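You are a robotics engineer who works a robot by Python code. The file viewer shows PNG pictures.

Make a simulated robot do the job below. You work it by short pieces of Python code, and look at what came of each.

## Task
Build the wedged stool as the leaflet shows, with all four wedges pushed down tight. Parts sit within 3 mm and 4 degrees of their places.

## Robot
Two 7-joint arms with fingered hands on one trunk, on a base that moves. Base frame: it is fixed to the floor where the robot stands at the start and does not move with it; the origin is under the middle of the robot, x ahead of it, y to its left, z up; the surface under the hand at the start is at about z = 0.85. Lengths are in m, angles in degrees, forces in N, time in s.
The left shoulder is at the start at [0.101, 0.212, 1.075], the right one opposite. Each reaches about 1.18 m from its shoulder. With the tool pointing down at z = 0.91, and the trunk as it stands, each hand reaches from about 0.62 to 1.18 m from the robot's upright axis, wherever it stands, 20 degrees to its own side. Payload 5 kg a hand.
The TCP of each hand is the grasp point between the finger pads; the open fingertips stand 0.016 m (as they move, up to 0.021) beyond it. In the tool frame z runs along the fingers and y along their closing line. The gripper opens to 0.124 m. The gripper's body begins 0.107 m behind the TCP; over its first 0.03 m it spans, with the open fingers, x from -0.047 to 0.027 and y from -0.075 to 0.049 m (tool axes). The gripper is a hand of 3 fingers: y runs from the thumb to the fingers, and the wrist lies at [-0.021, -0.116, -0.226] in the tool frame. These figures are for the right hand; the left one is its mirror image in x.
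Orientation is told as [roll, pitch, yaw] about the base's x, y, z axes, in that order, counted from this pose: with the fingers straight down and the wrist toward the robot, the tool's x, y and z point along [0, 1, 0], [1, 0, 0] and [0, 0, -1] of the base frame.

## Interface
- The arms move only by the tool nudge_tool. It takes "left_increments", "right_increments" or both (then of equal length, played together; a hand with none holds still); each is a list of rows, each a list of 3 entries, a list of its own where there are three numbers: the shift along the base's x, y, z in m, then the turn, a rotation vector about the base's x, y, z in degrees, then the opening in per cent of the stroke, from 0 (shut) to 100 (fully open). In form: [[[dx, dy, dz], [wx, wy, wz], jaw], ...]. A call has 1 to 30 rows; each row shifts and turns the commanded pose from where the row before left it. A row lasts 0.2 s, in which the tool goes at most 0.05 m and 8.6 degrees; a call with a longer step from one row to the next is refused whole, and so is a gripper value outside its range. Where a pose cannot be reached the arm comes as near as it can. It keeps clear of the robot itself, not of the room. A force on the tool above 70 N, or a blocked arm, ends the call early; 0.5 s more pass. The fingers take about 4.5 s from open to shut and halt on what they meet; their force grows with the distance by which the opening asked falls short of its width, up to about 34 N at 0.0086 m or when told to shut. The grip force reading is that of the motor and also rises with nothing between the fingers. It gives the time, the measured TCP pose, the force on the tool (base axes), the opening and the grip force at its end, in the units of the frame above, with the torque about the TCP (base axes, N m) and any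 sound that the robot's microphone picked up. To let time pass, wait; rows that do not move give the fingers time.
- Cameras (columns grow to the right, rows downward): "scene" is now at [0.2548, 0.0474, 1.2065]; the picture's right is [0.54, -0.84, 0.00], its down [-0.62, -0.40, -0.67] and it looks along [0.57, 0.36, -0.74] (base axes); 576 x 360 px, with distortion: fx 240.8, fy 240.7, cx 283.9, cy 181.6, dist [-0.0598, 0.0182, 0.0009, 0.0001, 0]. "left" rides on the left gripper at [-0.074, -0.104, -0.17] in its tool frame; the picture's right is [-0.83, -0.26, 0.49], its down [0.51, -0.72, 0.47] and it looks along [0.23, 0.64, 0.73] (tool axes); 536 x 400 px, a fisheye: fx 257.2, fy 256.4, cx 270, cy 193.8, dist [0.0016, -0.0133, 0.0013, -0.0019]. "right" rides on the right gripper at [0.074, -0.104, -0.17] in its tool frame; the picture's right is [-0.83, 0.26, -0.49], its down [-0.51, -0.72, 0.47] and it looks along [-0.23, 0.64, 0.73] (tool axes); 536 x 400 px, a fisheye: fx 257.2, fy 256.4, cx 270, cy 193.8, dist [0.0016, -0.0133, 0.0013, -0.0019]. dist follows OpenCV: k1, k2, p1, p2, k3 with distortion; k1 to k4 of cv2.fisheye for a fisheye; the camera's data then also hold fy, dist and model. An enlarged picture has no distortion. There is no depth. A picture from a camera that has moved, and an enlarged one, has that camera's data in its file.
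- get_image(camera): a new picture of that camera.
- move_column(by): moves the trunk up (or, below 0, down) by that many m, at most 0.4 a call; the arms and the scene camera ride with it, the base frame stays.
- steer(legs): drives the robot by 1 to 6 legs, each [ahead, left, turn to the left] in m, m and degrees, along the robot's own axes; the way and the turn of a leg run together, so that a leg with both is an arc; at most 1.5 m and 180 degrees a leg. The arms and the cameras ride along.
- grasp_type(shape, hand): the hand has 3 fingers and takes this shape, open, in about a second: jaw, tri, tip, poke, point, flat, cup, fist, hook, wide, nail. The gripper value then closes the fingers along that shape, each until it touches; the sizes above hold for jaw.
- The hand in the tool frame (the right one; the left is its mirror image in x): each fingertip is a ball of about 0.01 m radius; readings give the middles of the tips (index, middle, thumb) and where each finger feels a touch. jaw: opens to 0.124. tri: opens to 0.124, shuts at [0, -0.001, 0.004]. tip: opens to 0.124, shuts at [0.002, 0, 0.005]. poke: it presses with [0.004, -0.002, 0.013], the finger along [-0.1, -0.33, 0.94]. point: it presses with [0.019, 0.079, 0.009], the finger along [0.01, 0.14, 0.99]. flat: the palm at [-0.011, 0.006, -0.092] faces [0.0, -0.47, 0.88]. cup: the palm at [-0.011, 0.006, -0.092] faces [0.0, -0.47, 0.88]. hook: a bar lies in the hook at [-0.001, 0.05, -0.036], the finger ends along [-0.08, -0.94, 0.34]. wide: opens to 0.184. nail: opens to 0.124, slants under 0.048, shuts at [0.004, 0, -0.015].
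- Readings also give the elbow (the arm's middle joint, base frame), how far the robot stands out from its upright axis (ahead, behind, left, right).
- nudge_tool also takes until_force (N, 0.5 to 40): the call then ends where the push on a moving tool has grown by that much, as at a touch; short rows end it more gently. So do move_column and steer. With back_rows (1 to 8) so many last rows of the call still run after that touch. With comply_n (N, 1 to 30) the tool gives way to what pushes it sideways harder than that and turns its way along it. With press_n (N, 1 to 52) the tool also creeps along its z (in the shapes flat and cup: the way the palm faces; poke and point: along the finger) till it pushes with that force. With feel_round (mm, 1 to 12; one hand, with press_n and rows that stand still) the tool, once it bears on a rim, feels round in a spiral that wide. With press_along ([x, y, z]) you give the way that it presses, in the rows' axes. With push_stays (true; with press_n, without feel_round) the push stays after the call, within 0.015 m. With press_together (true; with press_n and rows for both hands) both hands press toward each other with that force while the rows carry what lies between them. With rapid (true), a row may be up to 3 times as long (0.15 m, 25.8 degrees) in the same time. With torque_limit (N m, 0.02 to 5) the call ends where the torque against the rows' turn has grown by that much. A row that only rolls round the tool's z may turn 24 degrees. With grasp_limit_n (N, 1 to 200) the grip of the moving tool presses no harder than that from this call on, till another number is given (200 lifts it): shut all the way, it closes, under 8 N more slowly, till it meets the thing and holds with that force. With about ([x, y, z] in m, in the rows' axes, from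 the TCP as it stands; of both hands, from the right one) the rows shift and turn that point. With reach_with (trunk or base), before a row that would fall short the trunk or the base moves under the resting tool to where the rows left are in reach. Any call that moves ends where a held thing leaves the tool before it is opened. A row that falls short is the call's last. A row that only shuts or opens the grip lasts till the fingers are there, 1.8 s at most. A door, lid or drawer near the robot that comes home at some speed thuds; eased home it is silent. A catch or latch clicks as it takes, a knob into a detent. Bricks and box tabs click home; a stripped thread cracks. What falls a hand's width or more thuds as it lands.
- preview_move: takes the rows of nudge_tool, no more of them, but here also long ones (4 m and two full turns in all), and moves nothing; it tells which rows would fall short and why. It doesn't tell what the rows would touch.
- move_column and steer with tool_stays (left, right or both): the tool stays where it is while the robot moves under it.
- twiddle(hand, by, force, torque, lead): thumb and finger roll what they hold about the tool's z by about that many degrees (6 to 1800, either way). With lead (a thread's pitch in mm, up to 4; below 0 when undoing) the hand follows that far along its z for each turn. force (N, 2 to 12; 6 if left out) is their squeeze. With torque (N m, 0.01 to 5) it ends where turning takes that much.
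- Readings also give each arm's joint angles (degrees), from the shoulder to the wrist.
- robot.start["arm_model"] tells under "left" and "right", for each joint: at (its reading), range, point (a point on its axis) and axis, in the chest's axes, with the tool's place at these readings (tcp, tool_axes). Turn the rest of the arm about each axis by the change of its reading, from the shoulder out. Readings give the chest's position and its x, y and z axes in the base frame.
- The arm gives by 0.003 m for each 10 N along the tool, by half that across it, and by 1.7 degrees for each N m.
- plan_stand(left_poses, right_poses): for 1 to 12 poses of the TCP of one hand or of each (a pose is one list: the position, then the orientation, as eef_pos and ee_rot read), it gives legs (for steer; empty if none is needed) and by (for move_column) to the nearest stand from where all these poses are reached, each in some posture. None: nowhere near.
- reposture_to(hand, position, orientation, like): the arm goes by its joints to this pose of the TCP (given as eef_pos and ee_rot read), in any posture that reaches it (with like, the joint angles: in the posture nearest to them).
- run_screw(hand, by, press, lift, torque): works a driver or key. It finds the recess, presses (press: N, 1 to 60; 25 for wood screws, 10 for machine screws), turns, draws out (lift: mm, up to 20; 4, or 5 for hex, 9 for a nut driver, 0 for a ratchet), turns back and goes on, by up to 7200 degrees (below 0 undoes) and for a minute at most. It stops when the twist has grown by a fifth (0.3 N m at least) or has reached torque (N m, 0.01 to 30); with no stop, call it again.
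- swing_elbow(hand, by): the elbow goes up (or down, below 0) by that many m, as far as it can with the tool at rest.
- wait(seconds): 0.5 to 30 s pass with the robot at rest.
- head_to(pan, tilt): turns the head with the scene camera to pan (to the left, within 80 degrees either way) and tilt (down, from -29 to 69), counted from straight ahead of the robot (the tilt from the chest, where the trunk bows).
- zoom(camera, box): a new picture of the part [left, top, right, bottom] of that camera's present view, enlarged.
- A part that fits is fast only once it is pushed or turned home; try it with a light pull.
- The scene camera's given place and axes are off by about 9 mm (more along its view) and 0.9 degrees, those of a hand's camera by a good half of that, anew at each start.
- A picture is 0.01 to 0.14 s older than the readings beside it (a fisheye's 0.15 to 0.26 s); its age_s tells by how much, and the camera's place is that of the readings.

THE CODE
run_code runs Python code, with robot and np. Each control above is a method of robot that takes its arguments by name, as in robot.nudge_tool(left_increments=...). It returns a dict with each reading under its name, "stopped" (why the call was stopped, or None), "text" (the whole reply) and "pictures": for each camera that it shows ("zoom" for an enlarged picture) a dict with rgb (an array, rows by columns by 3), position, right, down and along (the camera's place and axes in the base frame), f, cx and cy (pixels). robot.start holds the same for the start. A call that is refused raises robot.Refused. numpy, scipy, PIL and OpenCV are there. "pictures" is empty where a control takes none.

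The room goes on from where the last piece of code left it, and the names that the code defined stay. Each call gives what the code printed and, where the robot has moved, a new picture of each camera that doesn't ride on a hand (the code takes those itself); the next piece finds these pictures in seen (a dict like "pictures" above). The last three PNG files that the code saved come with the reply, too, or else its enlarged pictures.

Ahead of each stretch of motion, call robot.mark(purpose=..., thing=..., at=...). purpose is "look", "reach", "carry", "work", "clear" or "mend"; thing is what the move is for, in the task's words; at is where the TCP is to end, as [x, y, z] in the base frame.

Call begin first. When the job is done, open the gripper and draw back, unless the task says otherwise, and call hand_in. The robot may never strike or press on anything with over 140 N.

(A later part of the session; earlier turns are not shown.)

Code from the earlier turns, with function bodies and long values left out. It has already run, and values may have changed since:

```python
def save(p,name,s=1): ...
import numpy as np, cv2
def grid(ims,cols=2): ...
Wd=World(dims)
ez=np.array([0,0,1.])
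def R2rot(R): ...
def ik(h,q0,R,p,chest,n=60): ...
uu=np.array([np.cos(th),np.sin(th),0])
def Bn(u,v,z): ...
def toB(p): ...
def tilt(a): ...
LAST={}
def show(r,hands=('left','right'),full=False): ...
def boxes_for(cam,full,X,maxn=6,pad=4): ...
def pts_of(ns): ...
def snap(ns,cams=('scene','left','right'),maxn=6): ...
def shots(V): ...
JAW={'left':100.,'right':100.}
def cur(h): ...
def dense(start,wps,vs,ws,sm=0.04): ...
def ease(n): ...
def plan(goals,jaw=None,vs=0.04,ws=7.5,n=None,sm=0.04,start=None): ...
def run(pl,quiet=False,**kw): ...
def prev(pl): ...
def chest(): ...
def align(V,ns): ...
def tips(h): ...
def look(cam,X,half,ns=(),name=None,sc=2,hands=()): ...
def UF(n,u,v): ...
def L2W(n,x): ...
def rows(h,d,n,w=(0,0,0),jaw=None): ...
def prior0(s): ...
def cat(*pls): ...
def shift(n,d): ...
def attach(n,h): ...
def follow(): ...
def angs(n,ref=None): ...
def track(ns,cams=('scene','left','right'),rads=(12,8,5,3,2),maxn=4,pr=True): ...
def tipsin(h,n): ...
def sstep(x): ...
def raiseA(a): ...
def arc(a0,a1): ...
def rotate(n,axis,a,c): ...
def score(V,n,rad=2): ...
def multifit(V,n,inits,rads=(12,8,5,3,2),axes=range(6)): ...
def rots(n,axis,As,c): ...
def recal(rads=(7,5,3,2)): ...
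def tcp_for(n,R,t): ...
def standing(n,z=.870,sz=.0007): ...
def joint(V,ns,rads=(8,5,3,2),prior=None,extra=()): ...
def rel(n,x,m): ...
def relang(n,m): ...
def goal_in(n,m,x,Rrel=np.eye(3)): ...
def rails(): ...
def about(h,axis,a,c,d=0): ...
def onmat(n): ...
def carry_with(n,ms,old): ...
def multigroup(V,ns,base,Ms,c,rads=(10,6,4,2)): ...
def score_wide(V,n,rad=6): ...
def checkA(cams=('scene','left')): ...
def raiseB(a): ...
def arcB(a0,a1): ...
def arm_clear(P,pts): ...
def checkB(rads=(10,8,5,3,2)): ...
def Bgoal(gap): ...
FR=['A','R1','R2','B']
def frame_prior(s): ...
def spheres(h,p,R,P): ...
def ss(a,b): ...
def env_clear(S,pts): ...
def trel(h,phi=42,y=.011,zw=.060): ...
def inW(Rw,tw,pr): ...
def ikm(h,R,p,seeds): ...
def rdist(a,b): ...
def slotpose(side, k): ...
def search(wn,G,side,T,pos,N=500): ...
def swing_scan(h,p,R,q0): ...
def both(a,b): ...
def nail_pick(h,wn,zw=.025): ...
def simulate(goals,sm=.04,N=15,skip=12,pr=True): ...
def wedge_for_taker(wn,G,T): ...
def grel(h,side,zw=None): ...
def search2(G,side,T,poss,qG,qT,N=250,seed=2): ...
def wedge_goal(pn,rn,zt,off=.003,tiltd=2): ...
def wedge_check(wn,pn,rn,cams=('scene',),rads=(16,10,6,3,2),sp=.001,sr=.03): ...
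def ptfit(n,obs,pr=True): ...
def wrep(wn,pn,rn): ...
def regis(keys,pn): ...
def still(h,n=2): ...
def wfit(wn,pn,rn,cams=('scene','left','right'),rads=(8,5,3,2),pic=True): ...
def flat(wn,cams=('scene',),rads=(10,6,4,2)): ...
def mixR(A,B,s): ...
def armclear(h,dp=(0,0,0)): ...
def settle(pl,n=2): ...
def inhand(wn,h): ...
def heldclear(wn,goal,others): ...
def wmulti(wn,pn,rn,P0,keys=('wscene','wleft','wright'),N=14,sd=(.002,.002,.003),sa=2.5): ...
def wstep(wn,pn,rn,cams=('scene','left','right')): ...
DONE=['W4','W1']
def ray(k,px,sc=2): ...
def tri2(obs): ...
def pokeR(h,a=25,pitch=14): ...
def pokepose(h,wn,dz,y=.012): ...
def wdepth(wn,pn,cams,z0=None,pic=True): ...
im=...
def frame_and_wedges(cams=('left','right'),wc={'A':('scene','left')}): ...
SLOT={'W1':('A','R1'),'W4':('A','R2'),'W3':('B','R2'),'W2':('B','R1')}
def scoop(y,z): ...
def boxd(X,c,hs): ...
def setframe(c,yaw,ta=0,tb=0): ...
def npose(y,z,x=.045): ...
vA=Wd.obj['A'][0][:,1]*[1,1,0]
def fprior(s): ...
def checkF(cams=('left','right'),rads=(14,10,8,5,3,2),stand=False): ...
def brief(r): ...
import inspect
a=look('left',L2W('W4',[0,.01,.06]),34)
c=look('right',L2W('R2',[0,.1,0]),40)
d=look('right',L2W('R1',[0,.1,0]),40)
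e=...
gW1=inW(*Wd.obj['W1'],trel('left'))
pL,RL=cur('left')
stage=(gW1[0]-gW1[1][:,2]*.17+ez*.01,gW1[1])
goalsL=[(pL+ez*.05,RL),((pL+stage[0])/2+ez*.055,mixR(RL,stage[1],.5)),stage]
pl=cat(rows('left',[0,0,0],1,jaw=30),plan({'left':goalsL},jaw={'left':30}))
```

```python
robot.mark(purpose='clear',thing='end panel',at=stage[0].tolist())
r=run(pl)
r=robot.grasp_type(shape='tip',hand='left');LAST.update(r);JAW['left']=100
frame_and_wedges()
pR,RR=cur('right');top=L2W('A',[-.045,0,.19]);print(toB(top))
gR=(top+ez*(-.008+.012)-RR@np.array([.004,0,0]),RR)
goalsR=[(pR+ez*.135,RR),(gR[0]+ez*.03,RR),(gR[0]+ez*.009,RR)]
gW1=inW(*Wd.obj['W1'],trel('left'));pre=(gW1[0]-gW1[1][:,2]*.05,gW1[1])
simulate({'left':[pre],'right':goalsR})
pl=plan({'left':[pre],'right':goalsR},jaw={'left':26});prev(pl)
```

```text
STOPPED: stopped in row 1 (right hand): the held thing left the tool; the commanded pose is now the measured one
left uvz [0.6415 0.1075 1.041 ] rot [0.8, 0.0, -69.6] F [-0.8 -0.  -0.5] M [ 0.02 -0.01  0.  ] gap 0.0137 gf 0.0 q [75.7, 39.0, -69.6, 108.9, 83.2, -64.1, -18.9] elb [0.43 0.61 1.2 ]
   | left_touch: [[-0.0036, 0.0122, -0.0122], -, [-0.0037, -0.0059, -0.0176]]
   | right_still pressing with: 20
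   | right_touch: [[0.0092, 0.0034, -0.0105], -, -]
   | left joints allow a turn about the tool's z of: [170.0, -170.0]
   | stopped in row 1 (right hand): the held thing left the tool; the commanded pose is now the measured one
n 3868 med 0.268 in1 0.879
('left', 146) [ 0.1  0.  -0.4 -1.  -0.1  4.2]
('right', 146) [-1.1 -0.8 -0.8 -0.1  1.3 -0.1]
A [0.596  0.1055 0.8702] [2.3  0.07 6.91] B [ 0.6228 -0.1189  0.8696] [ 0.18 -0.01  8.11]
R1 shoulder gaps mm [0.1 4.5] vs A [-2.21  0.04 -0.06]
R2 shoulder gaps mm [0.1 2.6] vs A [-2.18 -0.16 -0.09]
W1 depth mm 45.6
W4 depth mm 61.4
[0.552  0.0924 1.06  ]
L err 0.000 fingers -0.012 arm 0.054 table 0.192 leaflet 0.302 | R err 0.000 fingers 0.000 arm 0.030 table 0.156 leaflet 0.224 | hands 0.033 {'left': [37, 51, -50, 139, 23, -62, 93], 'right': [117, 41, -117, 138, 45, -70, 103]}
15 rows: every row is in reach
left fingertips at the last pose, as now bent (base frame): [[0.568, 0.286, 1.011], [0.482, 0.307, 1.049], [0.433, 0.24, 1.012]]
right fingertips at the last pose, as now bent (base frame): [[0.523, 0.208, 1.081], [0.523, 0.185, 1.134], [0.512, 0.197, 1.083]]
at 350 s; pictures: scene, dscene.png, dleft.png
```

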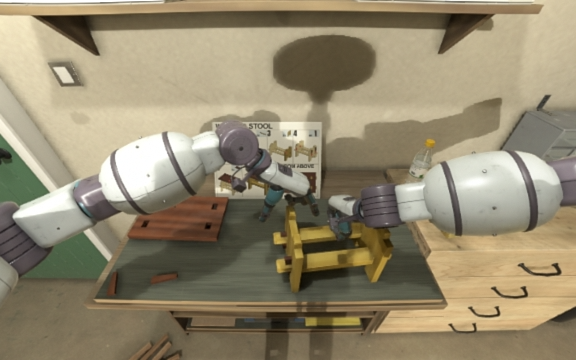

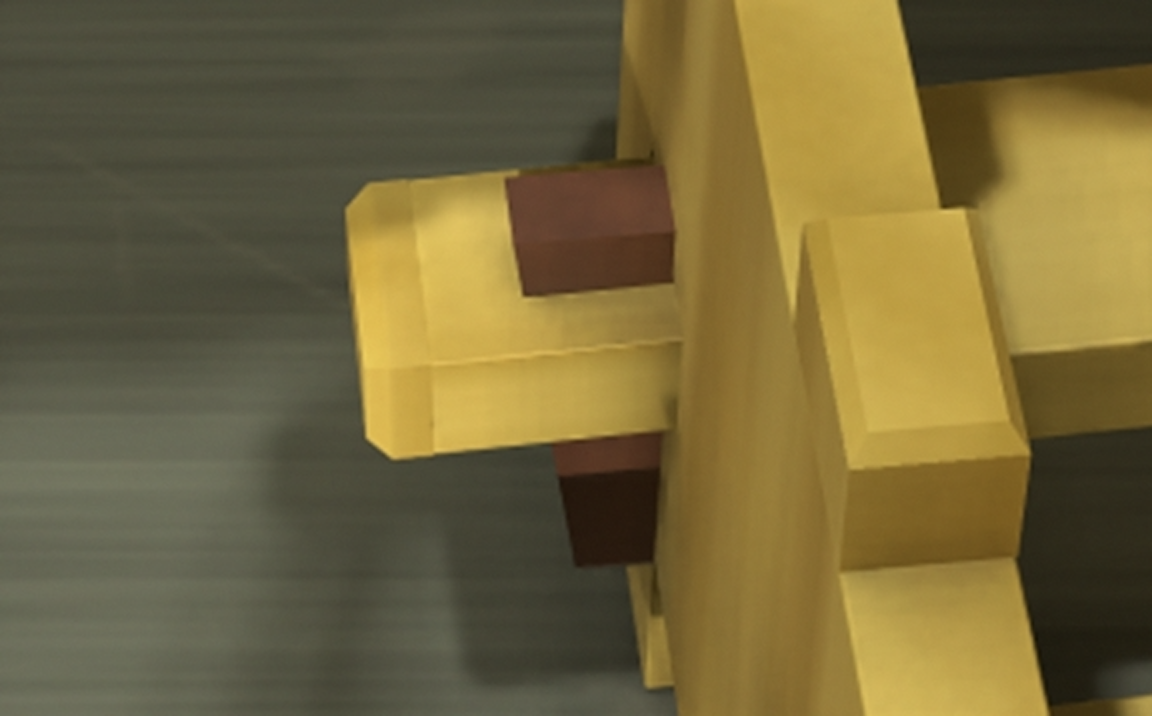

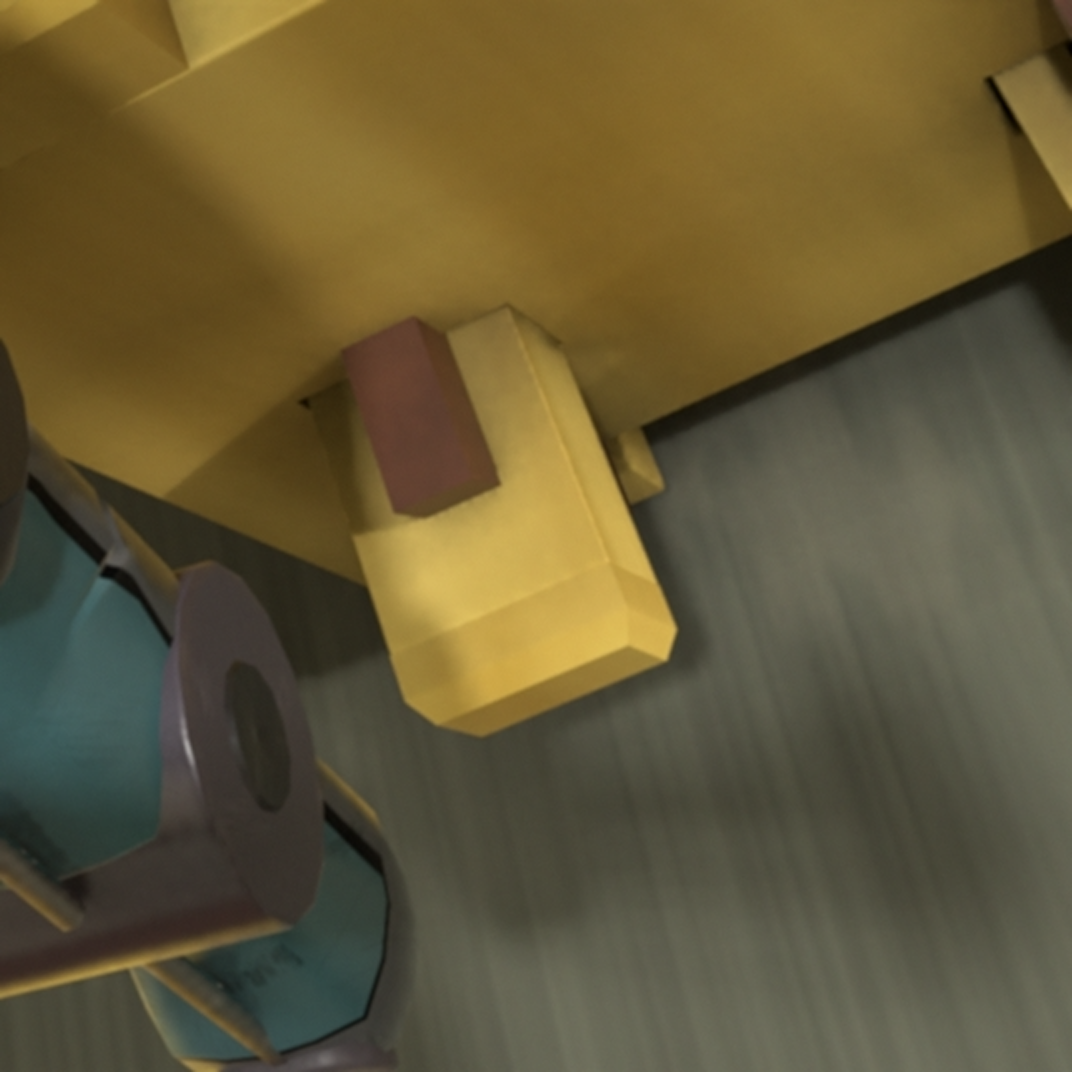

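```python
def go(pl,**kw):
    r=run(pl,**kw)
    if r['stopped']: raise RuntimeError(r['stopped'])
    return r
pL,RL=cur('left')
mid=(gW1[0]-gW1[1][:,2]*.12+ez*.03+uu*.02,mixR(RL,gW1[1],.75))
goalsL=[(pL+ez*.06,RL),mid,pre]
simulate({'left':goalsL,'right':goalsR})
pl=settle(plan({'left':goalsL,'right':goalsR},jaw={'left':lambda s:100-74*min(1,s*3)}),1);prev(pl)
```

```text
L err 0.000 fingers -0.005 arm 0.061 table 0.192 leaflet 0.302 | R err 0.000 fingers 0.000 arm 0.030 table 0.156 leaflet 0.224 | hands 0.033 {'left': [42, 54, -56, 139, 22, -60, 98], 'right': [117, 41, -117, 138, 45, -70, 103]}
18 rows: every row is in reach
left fingertips at the last pose, as now bent (base frame): [[0.569, 0.286, 1.011], [0.482, 0.307, 1.049], [0.434, 0.24, 1.012]]
right fingertips at the last pose, as now bent (base frame): [[0.523, 0.208, 1.081], [0.523, 0.185, 1.134], [0.512, 0.197, 1.083]]
at 352 s; pictures: scene
```

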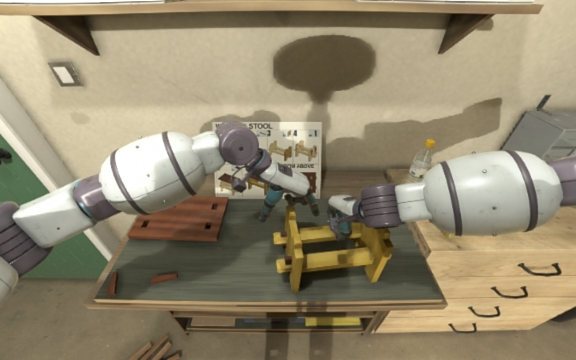

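```python
robot.mark(purpose='reach',thing='wedge',at=gW1[0].tolist())
r=go(pl)
frame_and_wedges()
print(tipsin('right','A'),tipsin('left','W1'))
a=look('right',L2W('A',[-.045,0,.19]),60,FR,hands=('right',));b=look('left',L2W('W1',[0,.01,.06]),70,FR+DONE,hands=('left',))
save(np.hstack([a,b]),'g.png',.75)
```

```text
left uvz [0.5458 0.1527 1.0128] rot [-39.5, -0.1, 19.4] F [-0.2  0.2 -0.2] M [ 0.02 -0.    0.02] gap 0.031 gf 0.1 q [40.6, 53.6, -54.4, 138.8, 22.2, -60.6, 96.9] elb [0.24 0.7  1.1 ]
right uvz [0.551  0.0851 1.0633] rot [3.2, 0.1, 20.2] F [-0.2 -0.5  1. ] M [-0.02 -0.01  0.01] gap 0.0013 gf 2.8 q [115.8, 40.6, -117.3, 137.7, 44.9, -70.3, 102.6] elb [ 0.45 -0.38  1.44]
   | left joints allow a turn about the tool's z of: [340.0, -90.0]
   | right joints allow a turn about the tool's z of: [80.0, -60.0]
n 3254 med 0.255 in1 0.895
('left', 149) [-0.3 -0.8 -0.1  1.5 -0.9 -0.5]
('right', 149) [-0.3  1.1 -0.5  0.1  0.5  0. ]
A [0.596  0.1049 0.8702] [2.03 0.05 6.86] B [ 0.6228 -0.1189  0.8697] [ 0.03 -0.08  8.13]
R1 shoulder gaps mm [0.1 4.2] vs A [-1.97 -0.   -0.07]
R2 shoulder gaps mm [0.  2.2] vs A [-1.98 -0.13 -0.  ]
W1 depth mm 45.5
W4 depth mm 61.0
[[-0.0388  0.0007  0.2099]
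 [-0.0493 -0.021   0.2661]
 [-0.0561 -0.0057  0.212 ]] [[ 0.0277  0.0453  0.0955]
 [-0.003   0.0974  0.1326]
 [-0.0245  0.0476  0.0962]]
at 357 s; pictures: scene, dscene.png, dleft.png, g.png
```

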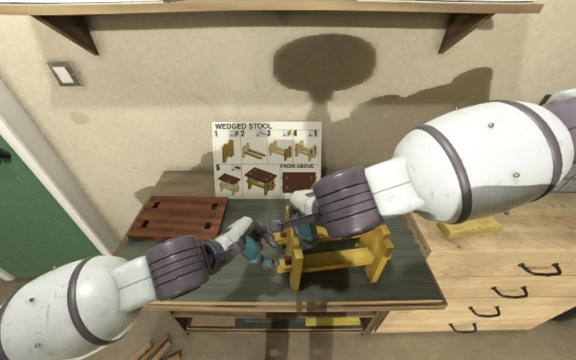

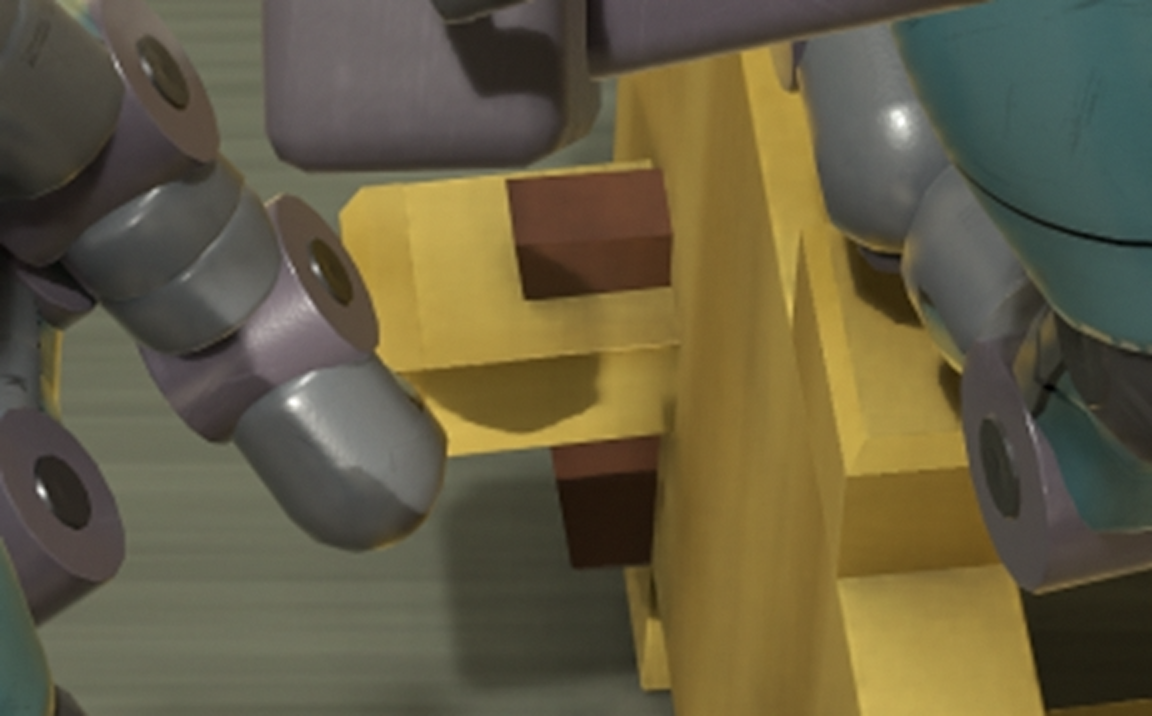

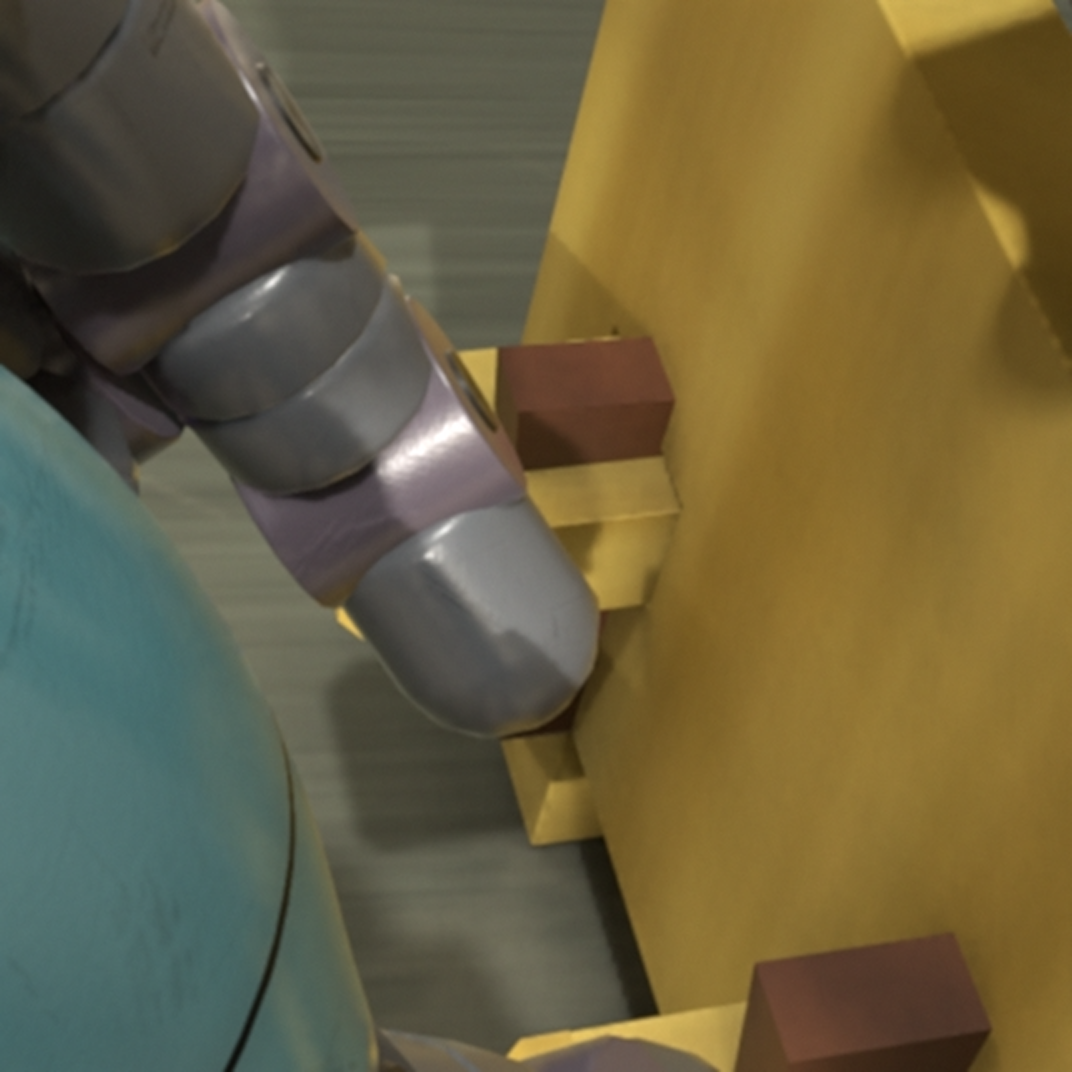

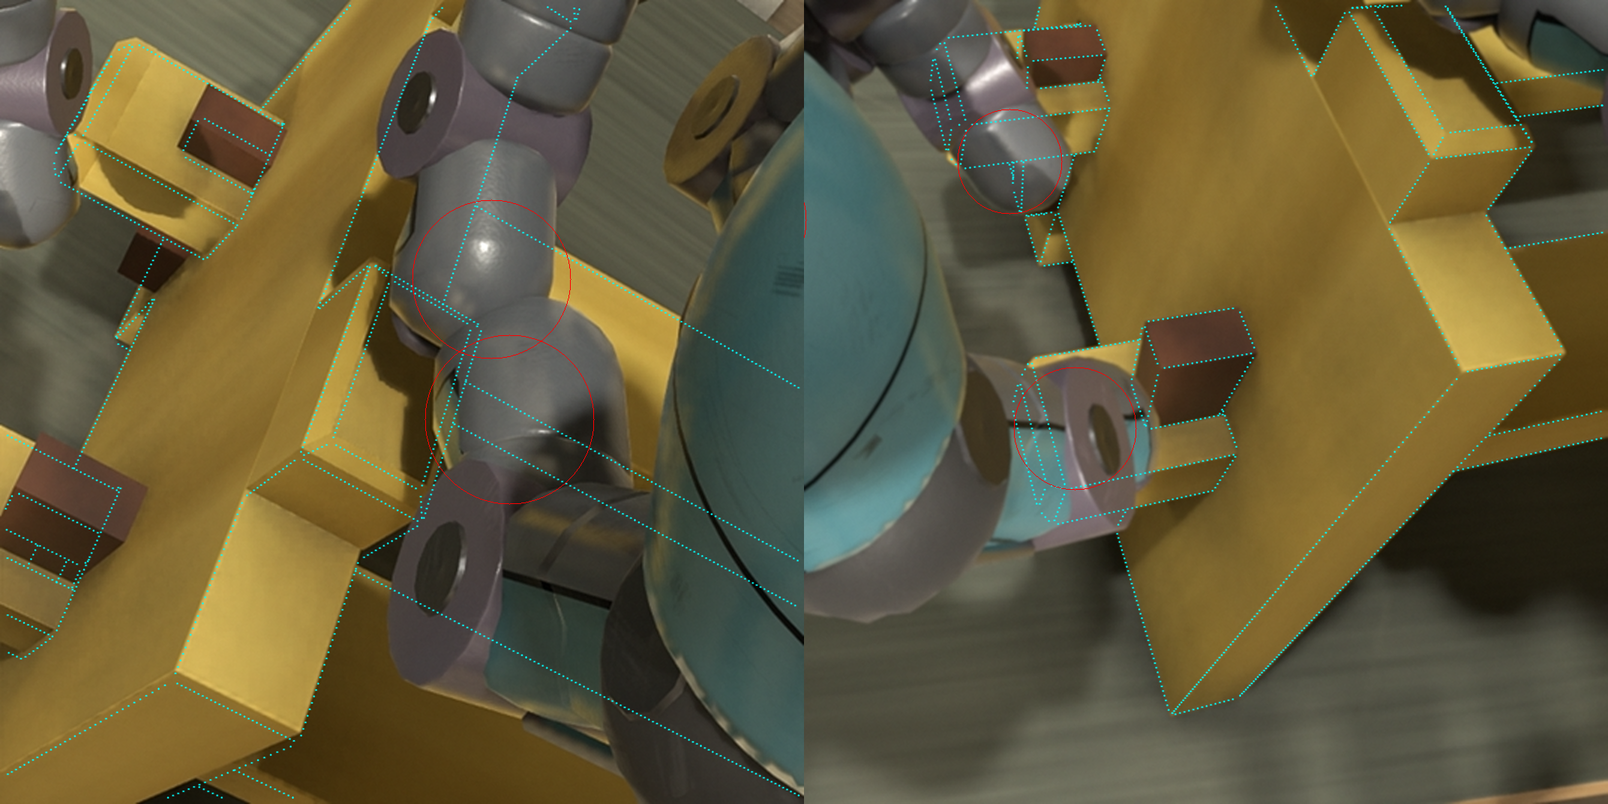

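```python
gW1=inW(*Wd.obj['W1'],trel('left',y=.012,zw=.061))
pR,RR=cur('right')
pl=settle(plan({'left':[gW1],'right':[(pR-ez*.009+vA*.001,RR)]},vs=.02),1)
r=go(pl);print(tipsin('left','W1'),r['left_touch'],r['right_touch'])
robot.mark(purpose='work',thing='wedge',at=gW1[0].tolist())
r=go(still('right',3),press_n=30,push_stays=True)
r=go(rows('left',[0,0,0],2,jaw=0),grasp_limit_n=200)
print(tipsin('left','W1'),np.round(toB(r['left_mean force']),1))
im=wdepth('W1','A',('scene','left','right'));save(grid(im,3),'g.png')
```

```text
left uvz [0.552  0.118  0.9761] rot [-40.1, 0.2, 19.2] F [-0.1  0.9  0.2] M [ 0.03 -0.03  0.07] gap 0.0311 gf 0.0 q [39.1, 48.3, -57.2, 135.1, 16.9, -60.4, 97.2] elb [0.25 0.67 1.07]
right uvz [0.5514 0.0858 1.0538] rot [3.2, 0.1, 20.2] F [0.2 0.6 0.5] M [-0.02  0.01  0.  ] gap 0.0 gf 6.4 q [114.8, 40.3, -117.6, 137.5, 43.7, -70.5, 103.0] elb [ 0.45 -0.38  1.44]
   | left_touch: [[-0.005, 0.0283, 0.0172], -, -]
   | left joints allow a turn about the tool's z of: [330.0, -90.0]
   | right joints allow a turn about the tool's z of: [80.0, -60.0]
Traceback (most recent call last):
  File "code166", line 4, in <module>
    r=go(pl);print(tipsin('left','W1'),r['left_touch'],r['right_touch'])
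                                                       ~^^^^^^^^^^^^^^^
KeyError: 'right_touch'
at 359 s; pictures: scene
```

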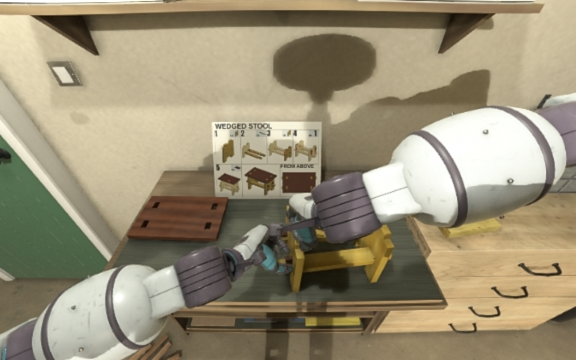

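```python
print(tipsin('left','W1'))
robot.mark(purpose='work',thing='wedge',at=gW1[0].tolist())
r=go(still('right',3),press_n=30,push_stays=True)
r=go(cat(rows('left',vA*.001+ez*.001,1,jaw=0),rows('left',[0,0,0],2,jaw=0)),grasp_limit_n=200)
print(tipsin('left','W1'),np.round(toB(r['left_mean force']),1))
checkF()
for w in DONE: pn,k=SLOT[w];Wd.obj[w]=(Wd.obj[pn][0],L2W(pn,[rel(k,[0,.126,0],pn)[0],.009,.0878-{'W1':.0455,'W4':.0615}[w]]))
im=wdepth('W1','A',('scene','left','right'));save(grid(im,3),'g.png')
```

```text
[[ 0.0297  0.0087  0.06  ]
 [-0.0006  0.0612  0.0967]
 [-0.0225  0.0111  0.061 ]]
right uvz [0.5506 0.0904 1.0513] rot [3.5, -0.7, 20.3] F [-1.   3.2 28.2] M [ 0.21 -0.17 -0.02] gap 0.0004 gf 29.8 q [113.6, 40.2, -117.4, 137.3, 42.0, -70.4, 103.5] elb [ 0.45 -0.38  1.43]
   | left_mean force: [-0.33, 0.54, -0.2]
   | right_mean force: [0.06, 0.79, 16.44]
   | right_still pressing with: 30
   | right joints allow a turn about the tool's z of: [80.0, -60.0]
left uvz [0.549  0.1201 0.9774] rot [-40.1, 0.1, 19.3] F [-0.2  3.5  0. ] M [ 0.04 -0.01  0.05] gap 0.0034 gf 6.3 q [39.0, 48.4, -57.2, 135.1, 16.9, -60.4, 97.2] elb [0.25 0.67 1.07]
   | left_mean force: [-0.25, 1.91, 0.17]
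   | left_touch: [[-0.0054, 0.015, 0.0161], -, [-0.0003, -0.0065, 0.004]]
   | right_mean force: [-1.31, -0.09, 32.12]
   | right_still pressing with: 30
   | left joints allow a turn about the tool's z of: [330.0, -90.0]
[[ 0.0138  0.0091  0.0614]
 [-0.0035  0.0637  0.0979]
 [-0.0153  0.0127  0.0609]] [0.2 1.9 0.2]
n 2722 med 0.257 in1 0.917
('left', 152) [ 0.2  0.5  0.3  0.1 -1.6  0.6]
('right', 152) [-0.9  0.6  0.6  0.5 -0.9 -0.6]
A [0.5961 0.1034 0.8702] [2.36 0.11 6.95] B [ 0.6227 -0.1193  0.8697] [ 0.03 -0.03  7.83]
R1 shoulder gaps mm [0.  2.3] vs A [-2.3   0.34 -0.08]
R2 shoulder gaps mm [0.  0.9] vs A [-2.28 -0.14 -0.07]
W1 depth mm 45.5
at 361 s; pictures: scene, dleft.png, dright.png, g.png
```

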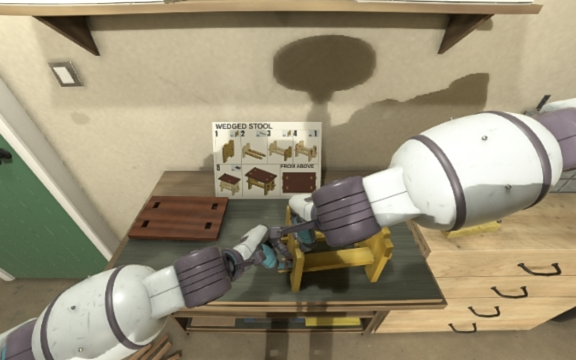

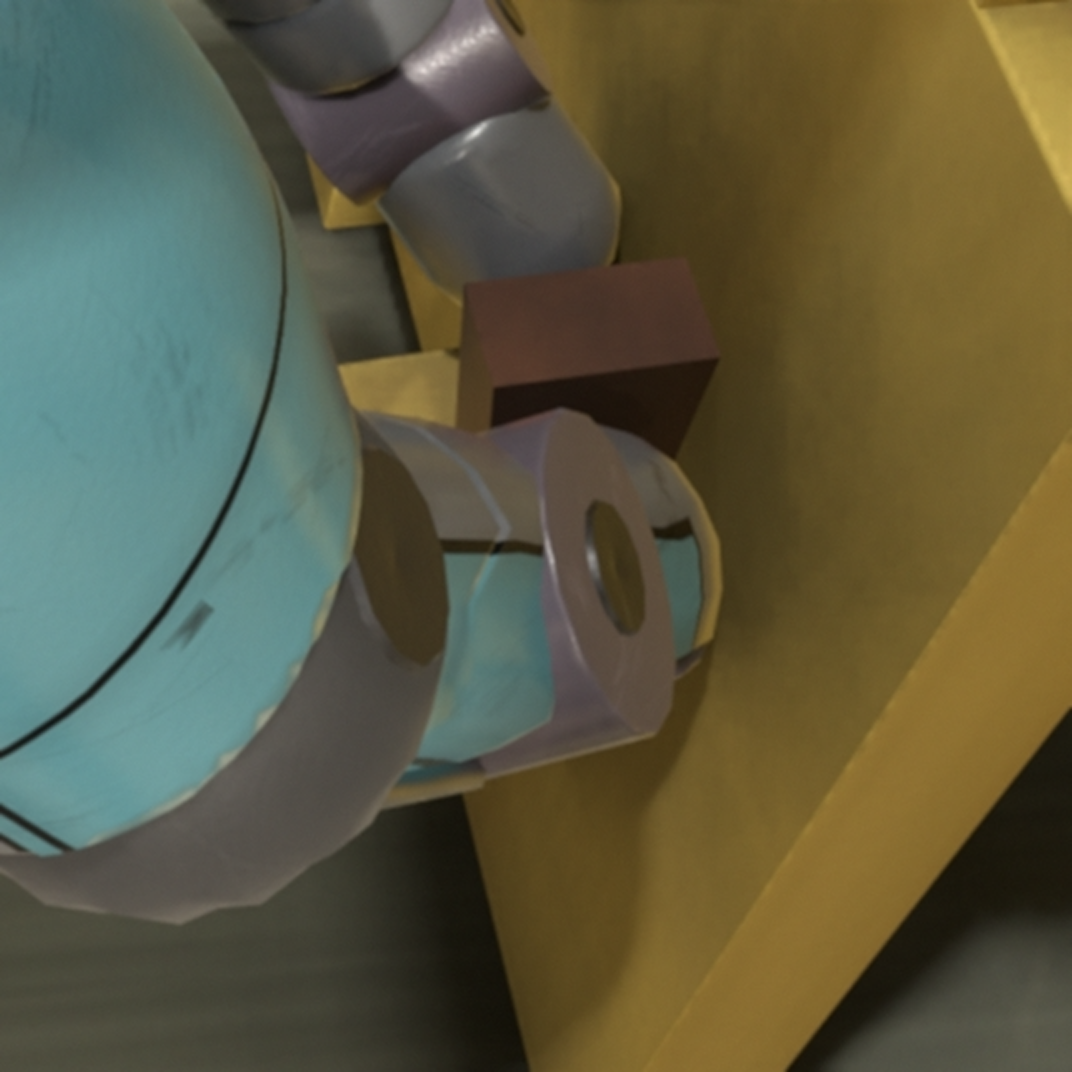

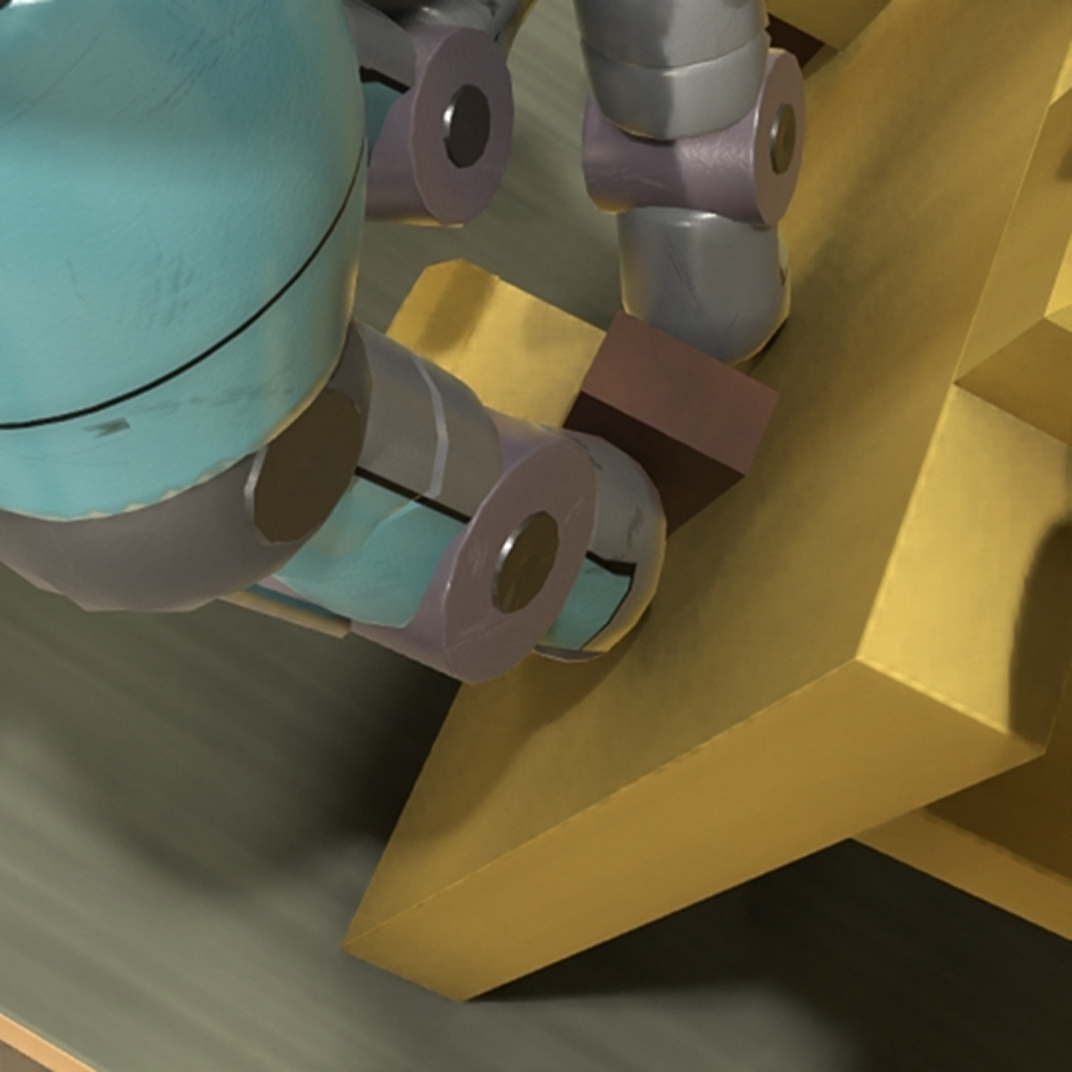

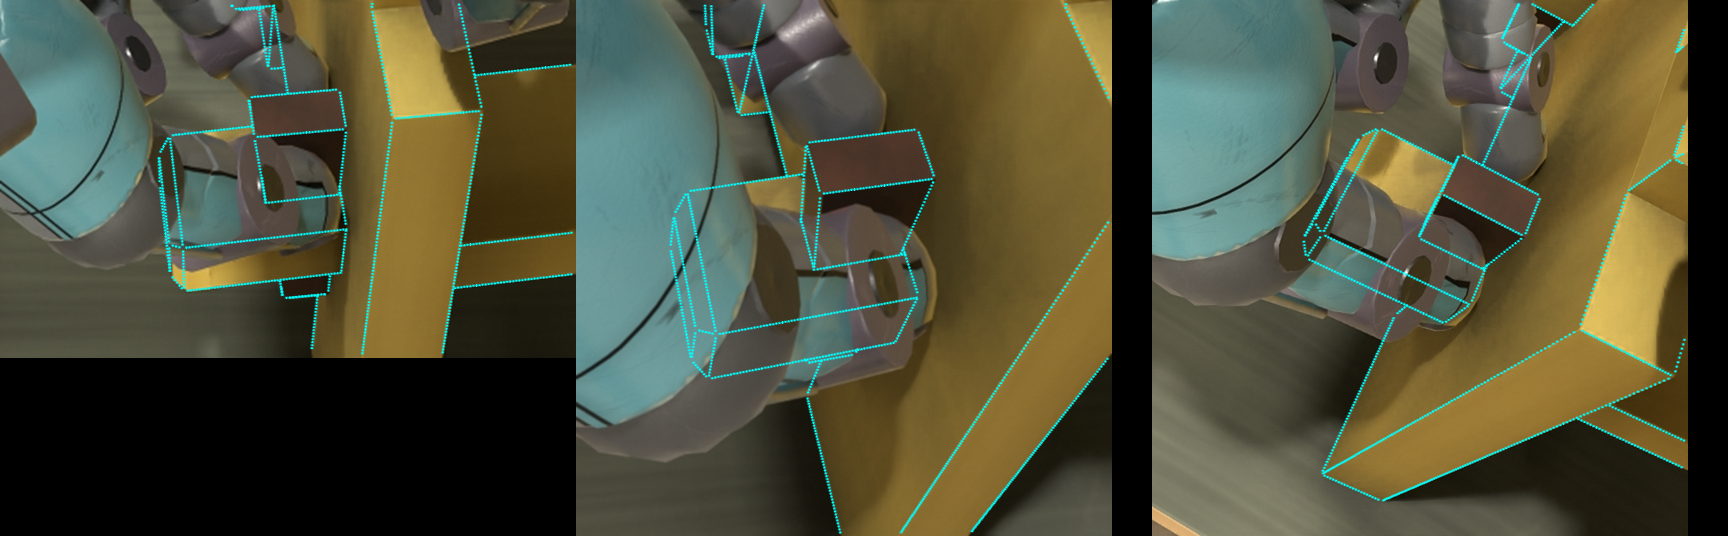

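```python
def probe(h,d,wn,pn,cams=('scene','left','right'),n=2,pic=False):
    r=go(settle(rows(h,d,n),3),quiet=True)
    print(h,np.round(toB(cur(h)[0]),4),'F',np.round(np.array(r[h+'_mean force'])@Wd.obj['R1'][0],1),'gf',r[h+'_gripper_force'],r.get(h+'_touch'),[l for l in r['text'].split('\n') if 'sound' in l or 'hear' in l or 'click' in l])
    if cams:
        im=wdepth(wn,pn,cams)
        if pic: save(grid(im,3),'g.png')
    return r
import os
def tidy():
    for f in ('dscene.png','dleft.png','dright.png'):
        if os.path.exists(f): os.remove(f)
r=probe('left',ez*.002+vA*.0008,'W1','A',pic=True);tidy()
```

```text
left [0.5486 0.1195 0.9798] F [-1.6 -1.6 -1.8] gf 34.0 [[-0.0025, 0.0044, 0.0069], None, [-0.0001, -0.0054, 0.0037]] []
W1 depth mm 42.9
at 362 s; pictures: scene, g.png
```

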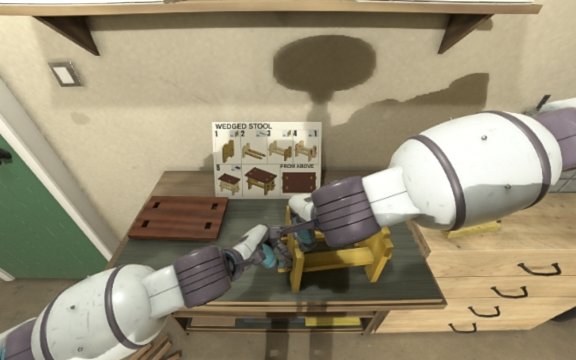

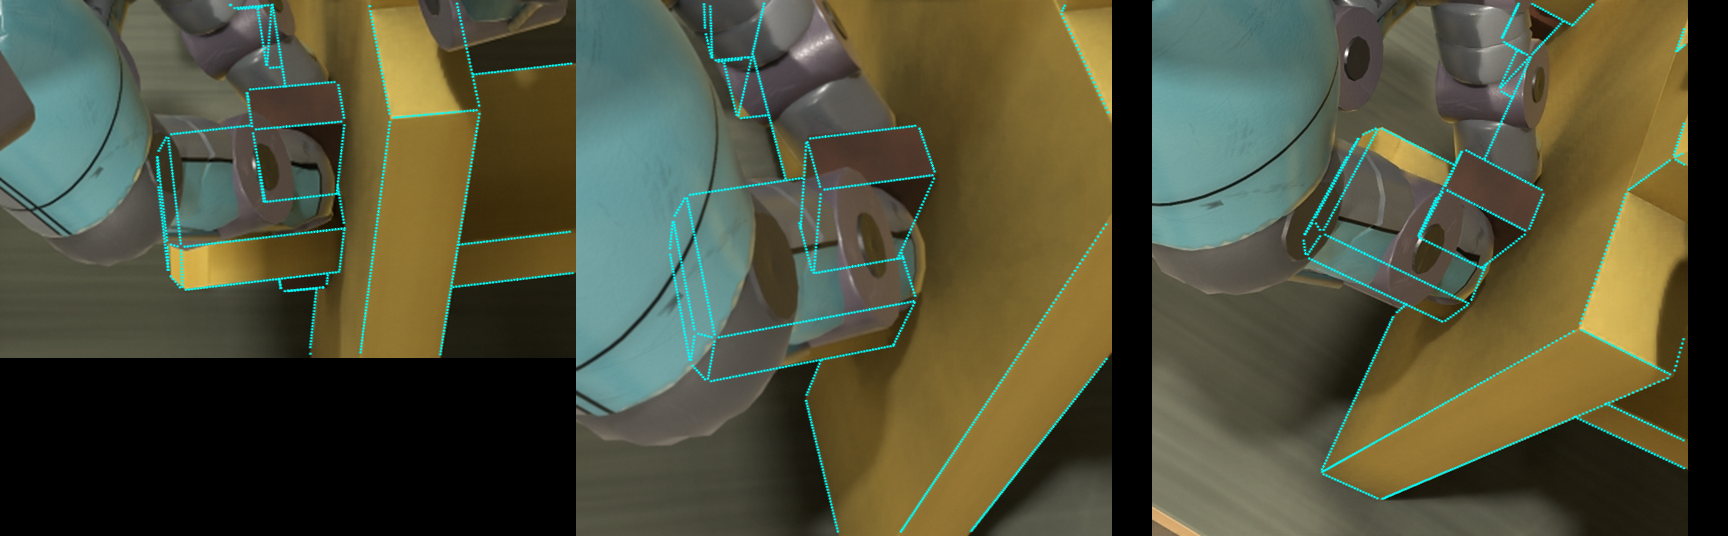

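```python
zA=Wd.obj['A'][0][:,2]
r=probe('left',-zA*.004,'W1','A');
r=probe('left',-zA*.0025,'W1','A',pic=True);tidy()
```

```text
left [0.5505 0.12   0.979 ] F [-1.9 -2.8  2.2] gf 33.9 [[-0.0034, 0.0053, 0.0058], None, [-0.0015, -0.0063, 0.0026]] []
W1 depth mm 42.9
left [0.5506 0.1201 0.9785] F [-1.6 -1.2  5.8] gf 33.5 [[-0.003, 0.0048, 0.0069], None, [-0.0013, -0.0065, 0.0028]] []
W1 depth mm 42.9
at 365 s; pictures: scene, g.png
```

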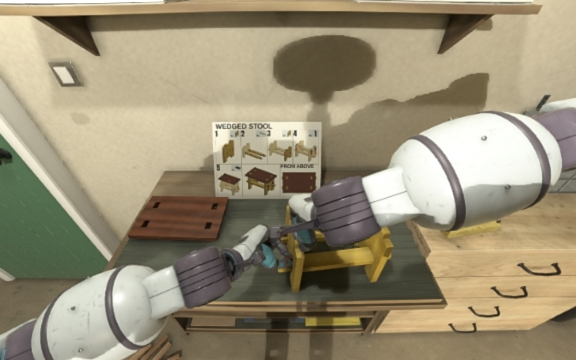

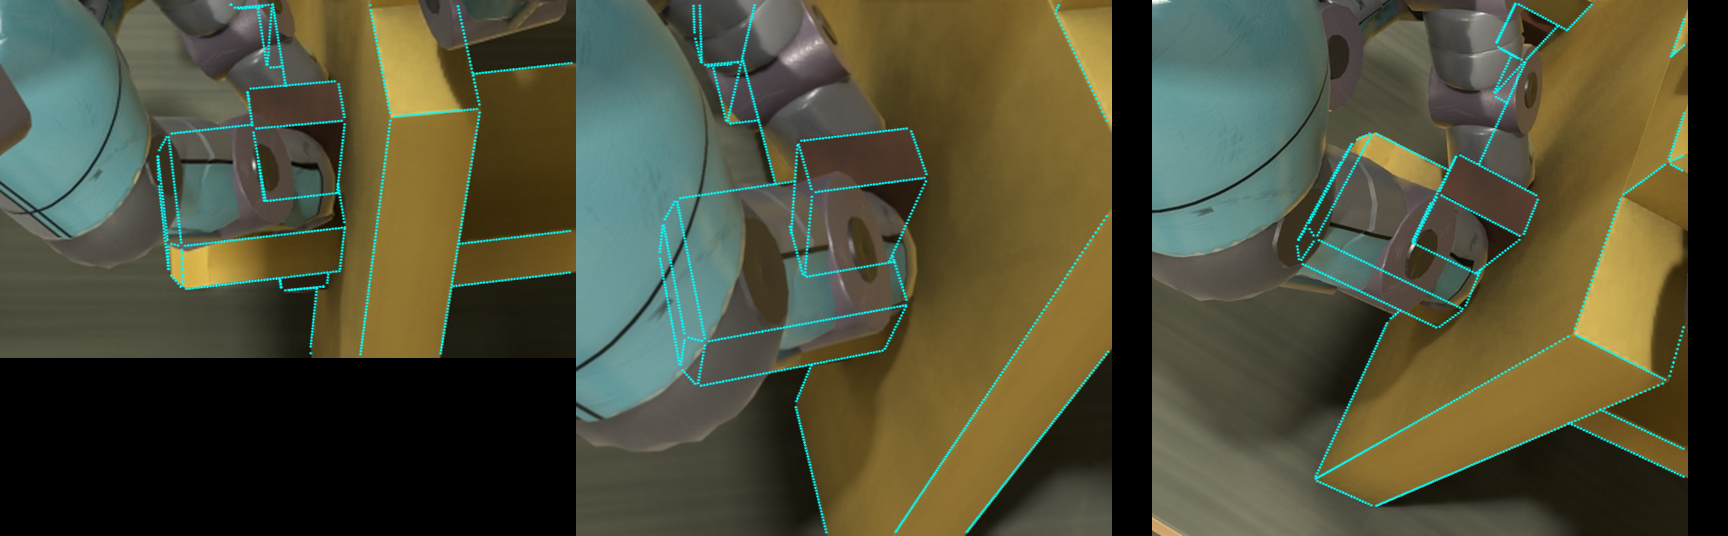

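```python
r=probe('left',-zA*.005,'W1','A',pic=True);tidy();print(np.round(toB(r['left_moment']),2),r['left_ee_rot'])
```

```text
left [0.5495 0.1204 0.9766] F [-0.1 -2.  11.6] gf 34.4 [[-0.0027, 0.0044, 0.0058], None, [-0.0007, -0.0049, 0.0024]] []
W1 depth mm 43.6
[-0.05  0.    0.09] [-40.5, -0.1, 19.3]
at 366 s; pictures: scene, g.png
```

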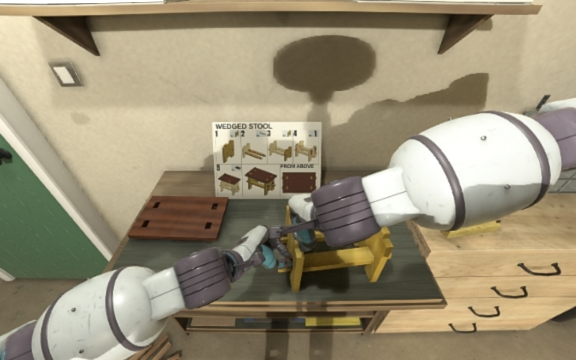

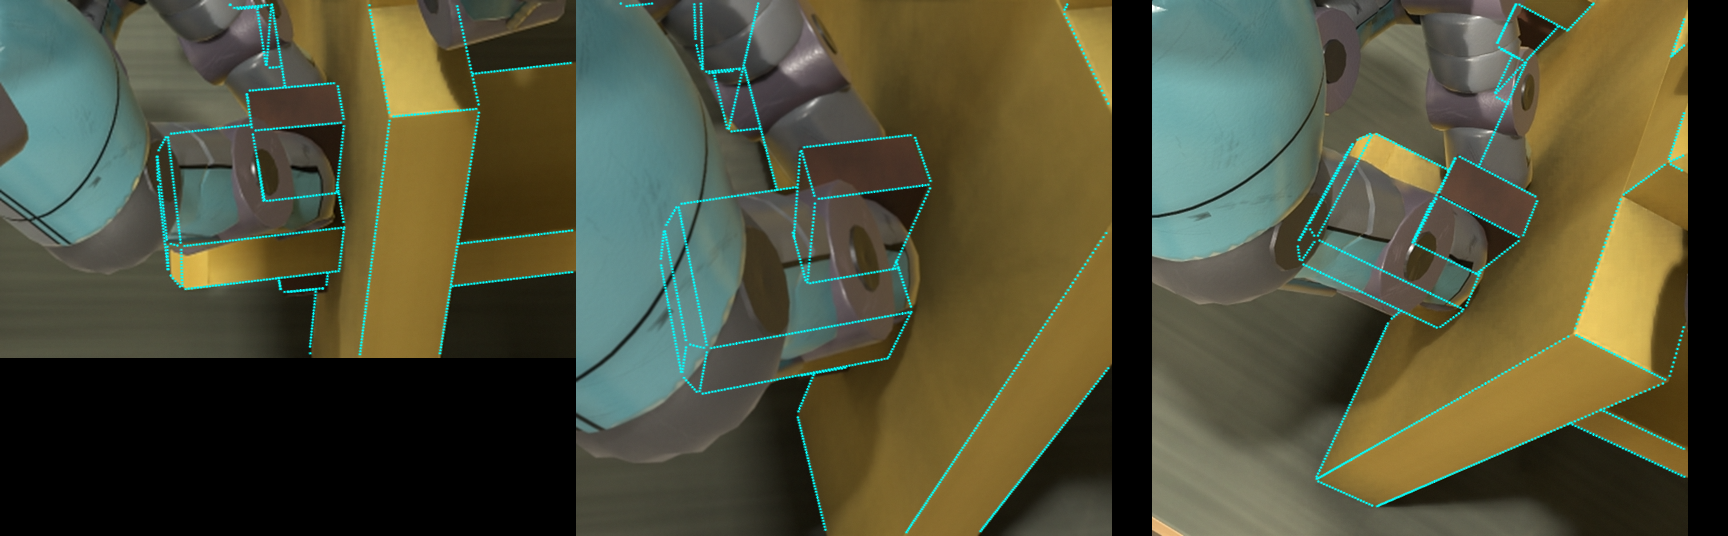

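```python
r=probe('left',-zA*.005,'W1','A',pic=True);tidy();print(tipsin('left','W1'))
```

```text
left [0.5495 0.1204 0.9751] F [ 0.4 -0.9 19.9] gf 33.9 [[-0.0033, 0.0061, 0.0055], None, [-0.0018, -0.0054, 0.0035]] []
W1 depth mm 44.1
[[ 0.0107  0.0117  0.0581]
 [-0.0017  0.0753  0.1028]
 [-0.0123  0.0143  0.0598]]
at 367 s; pictures: scene, g.png
```

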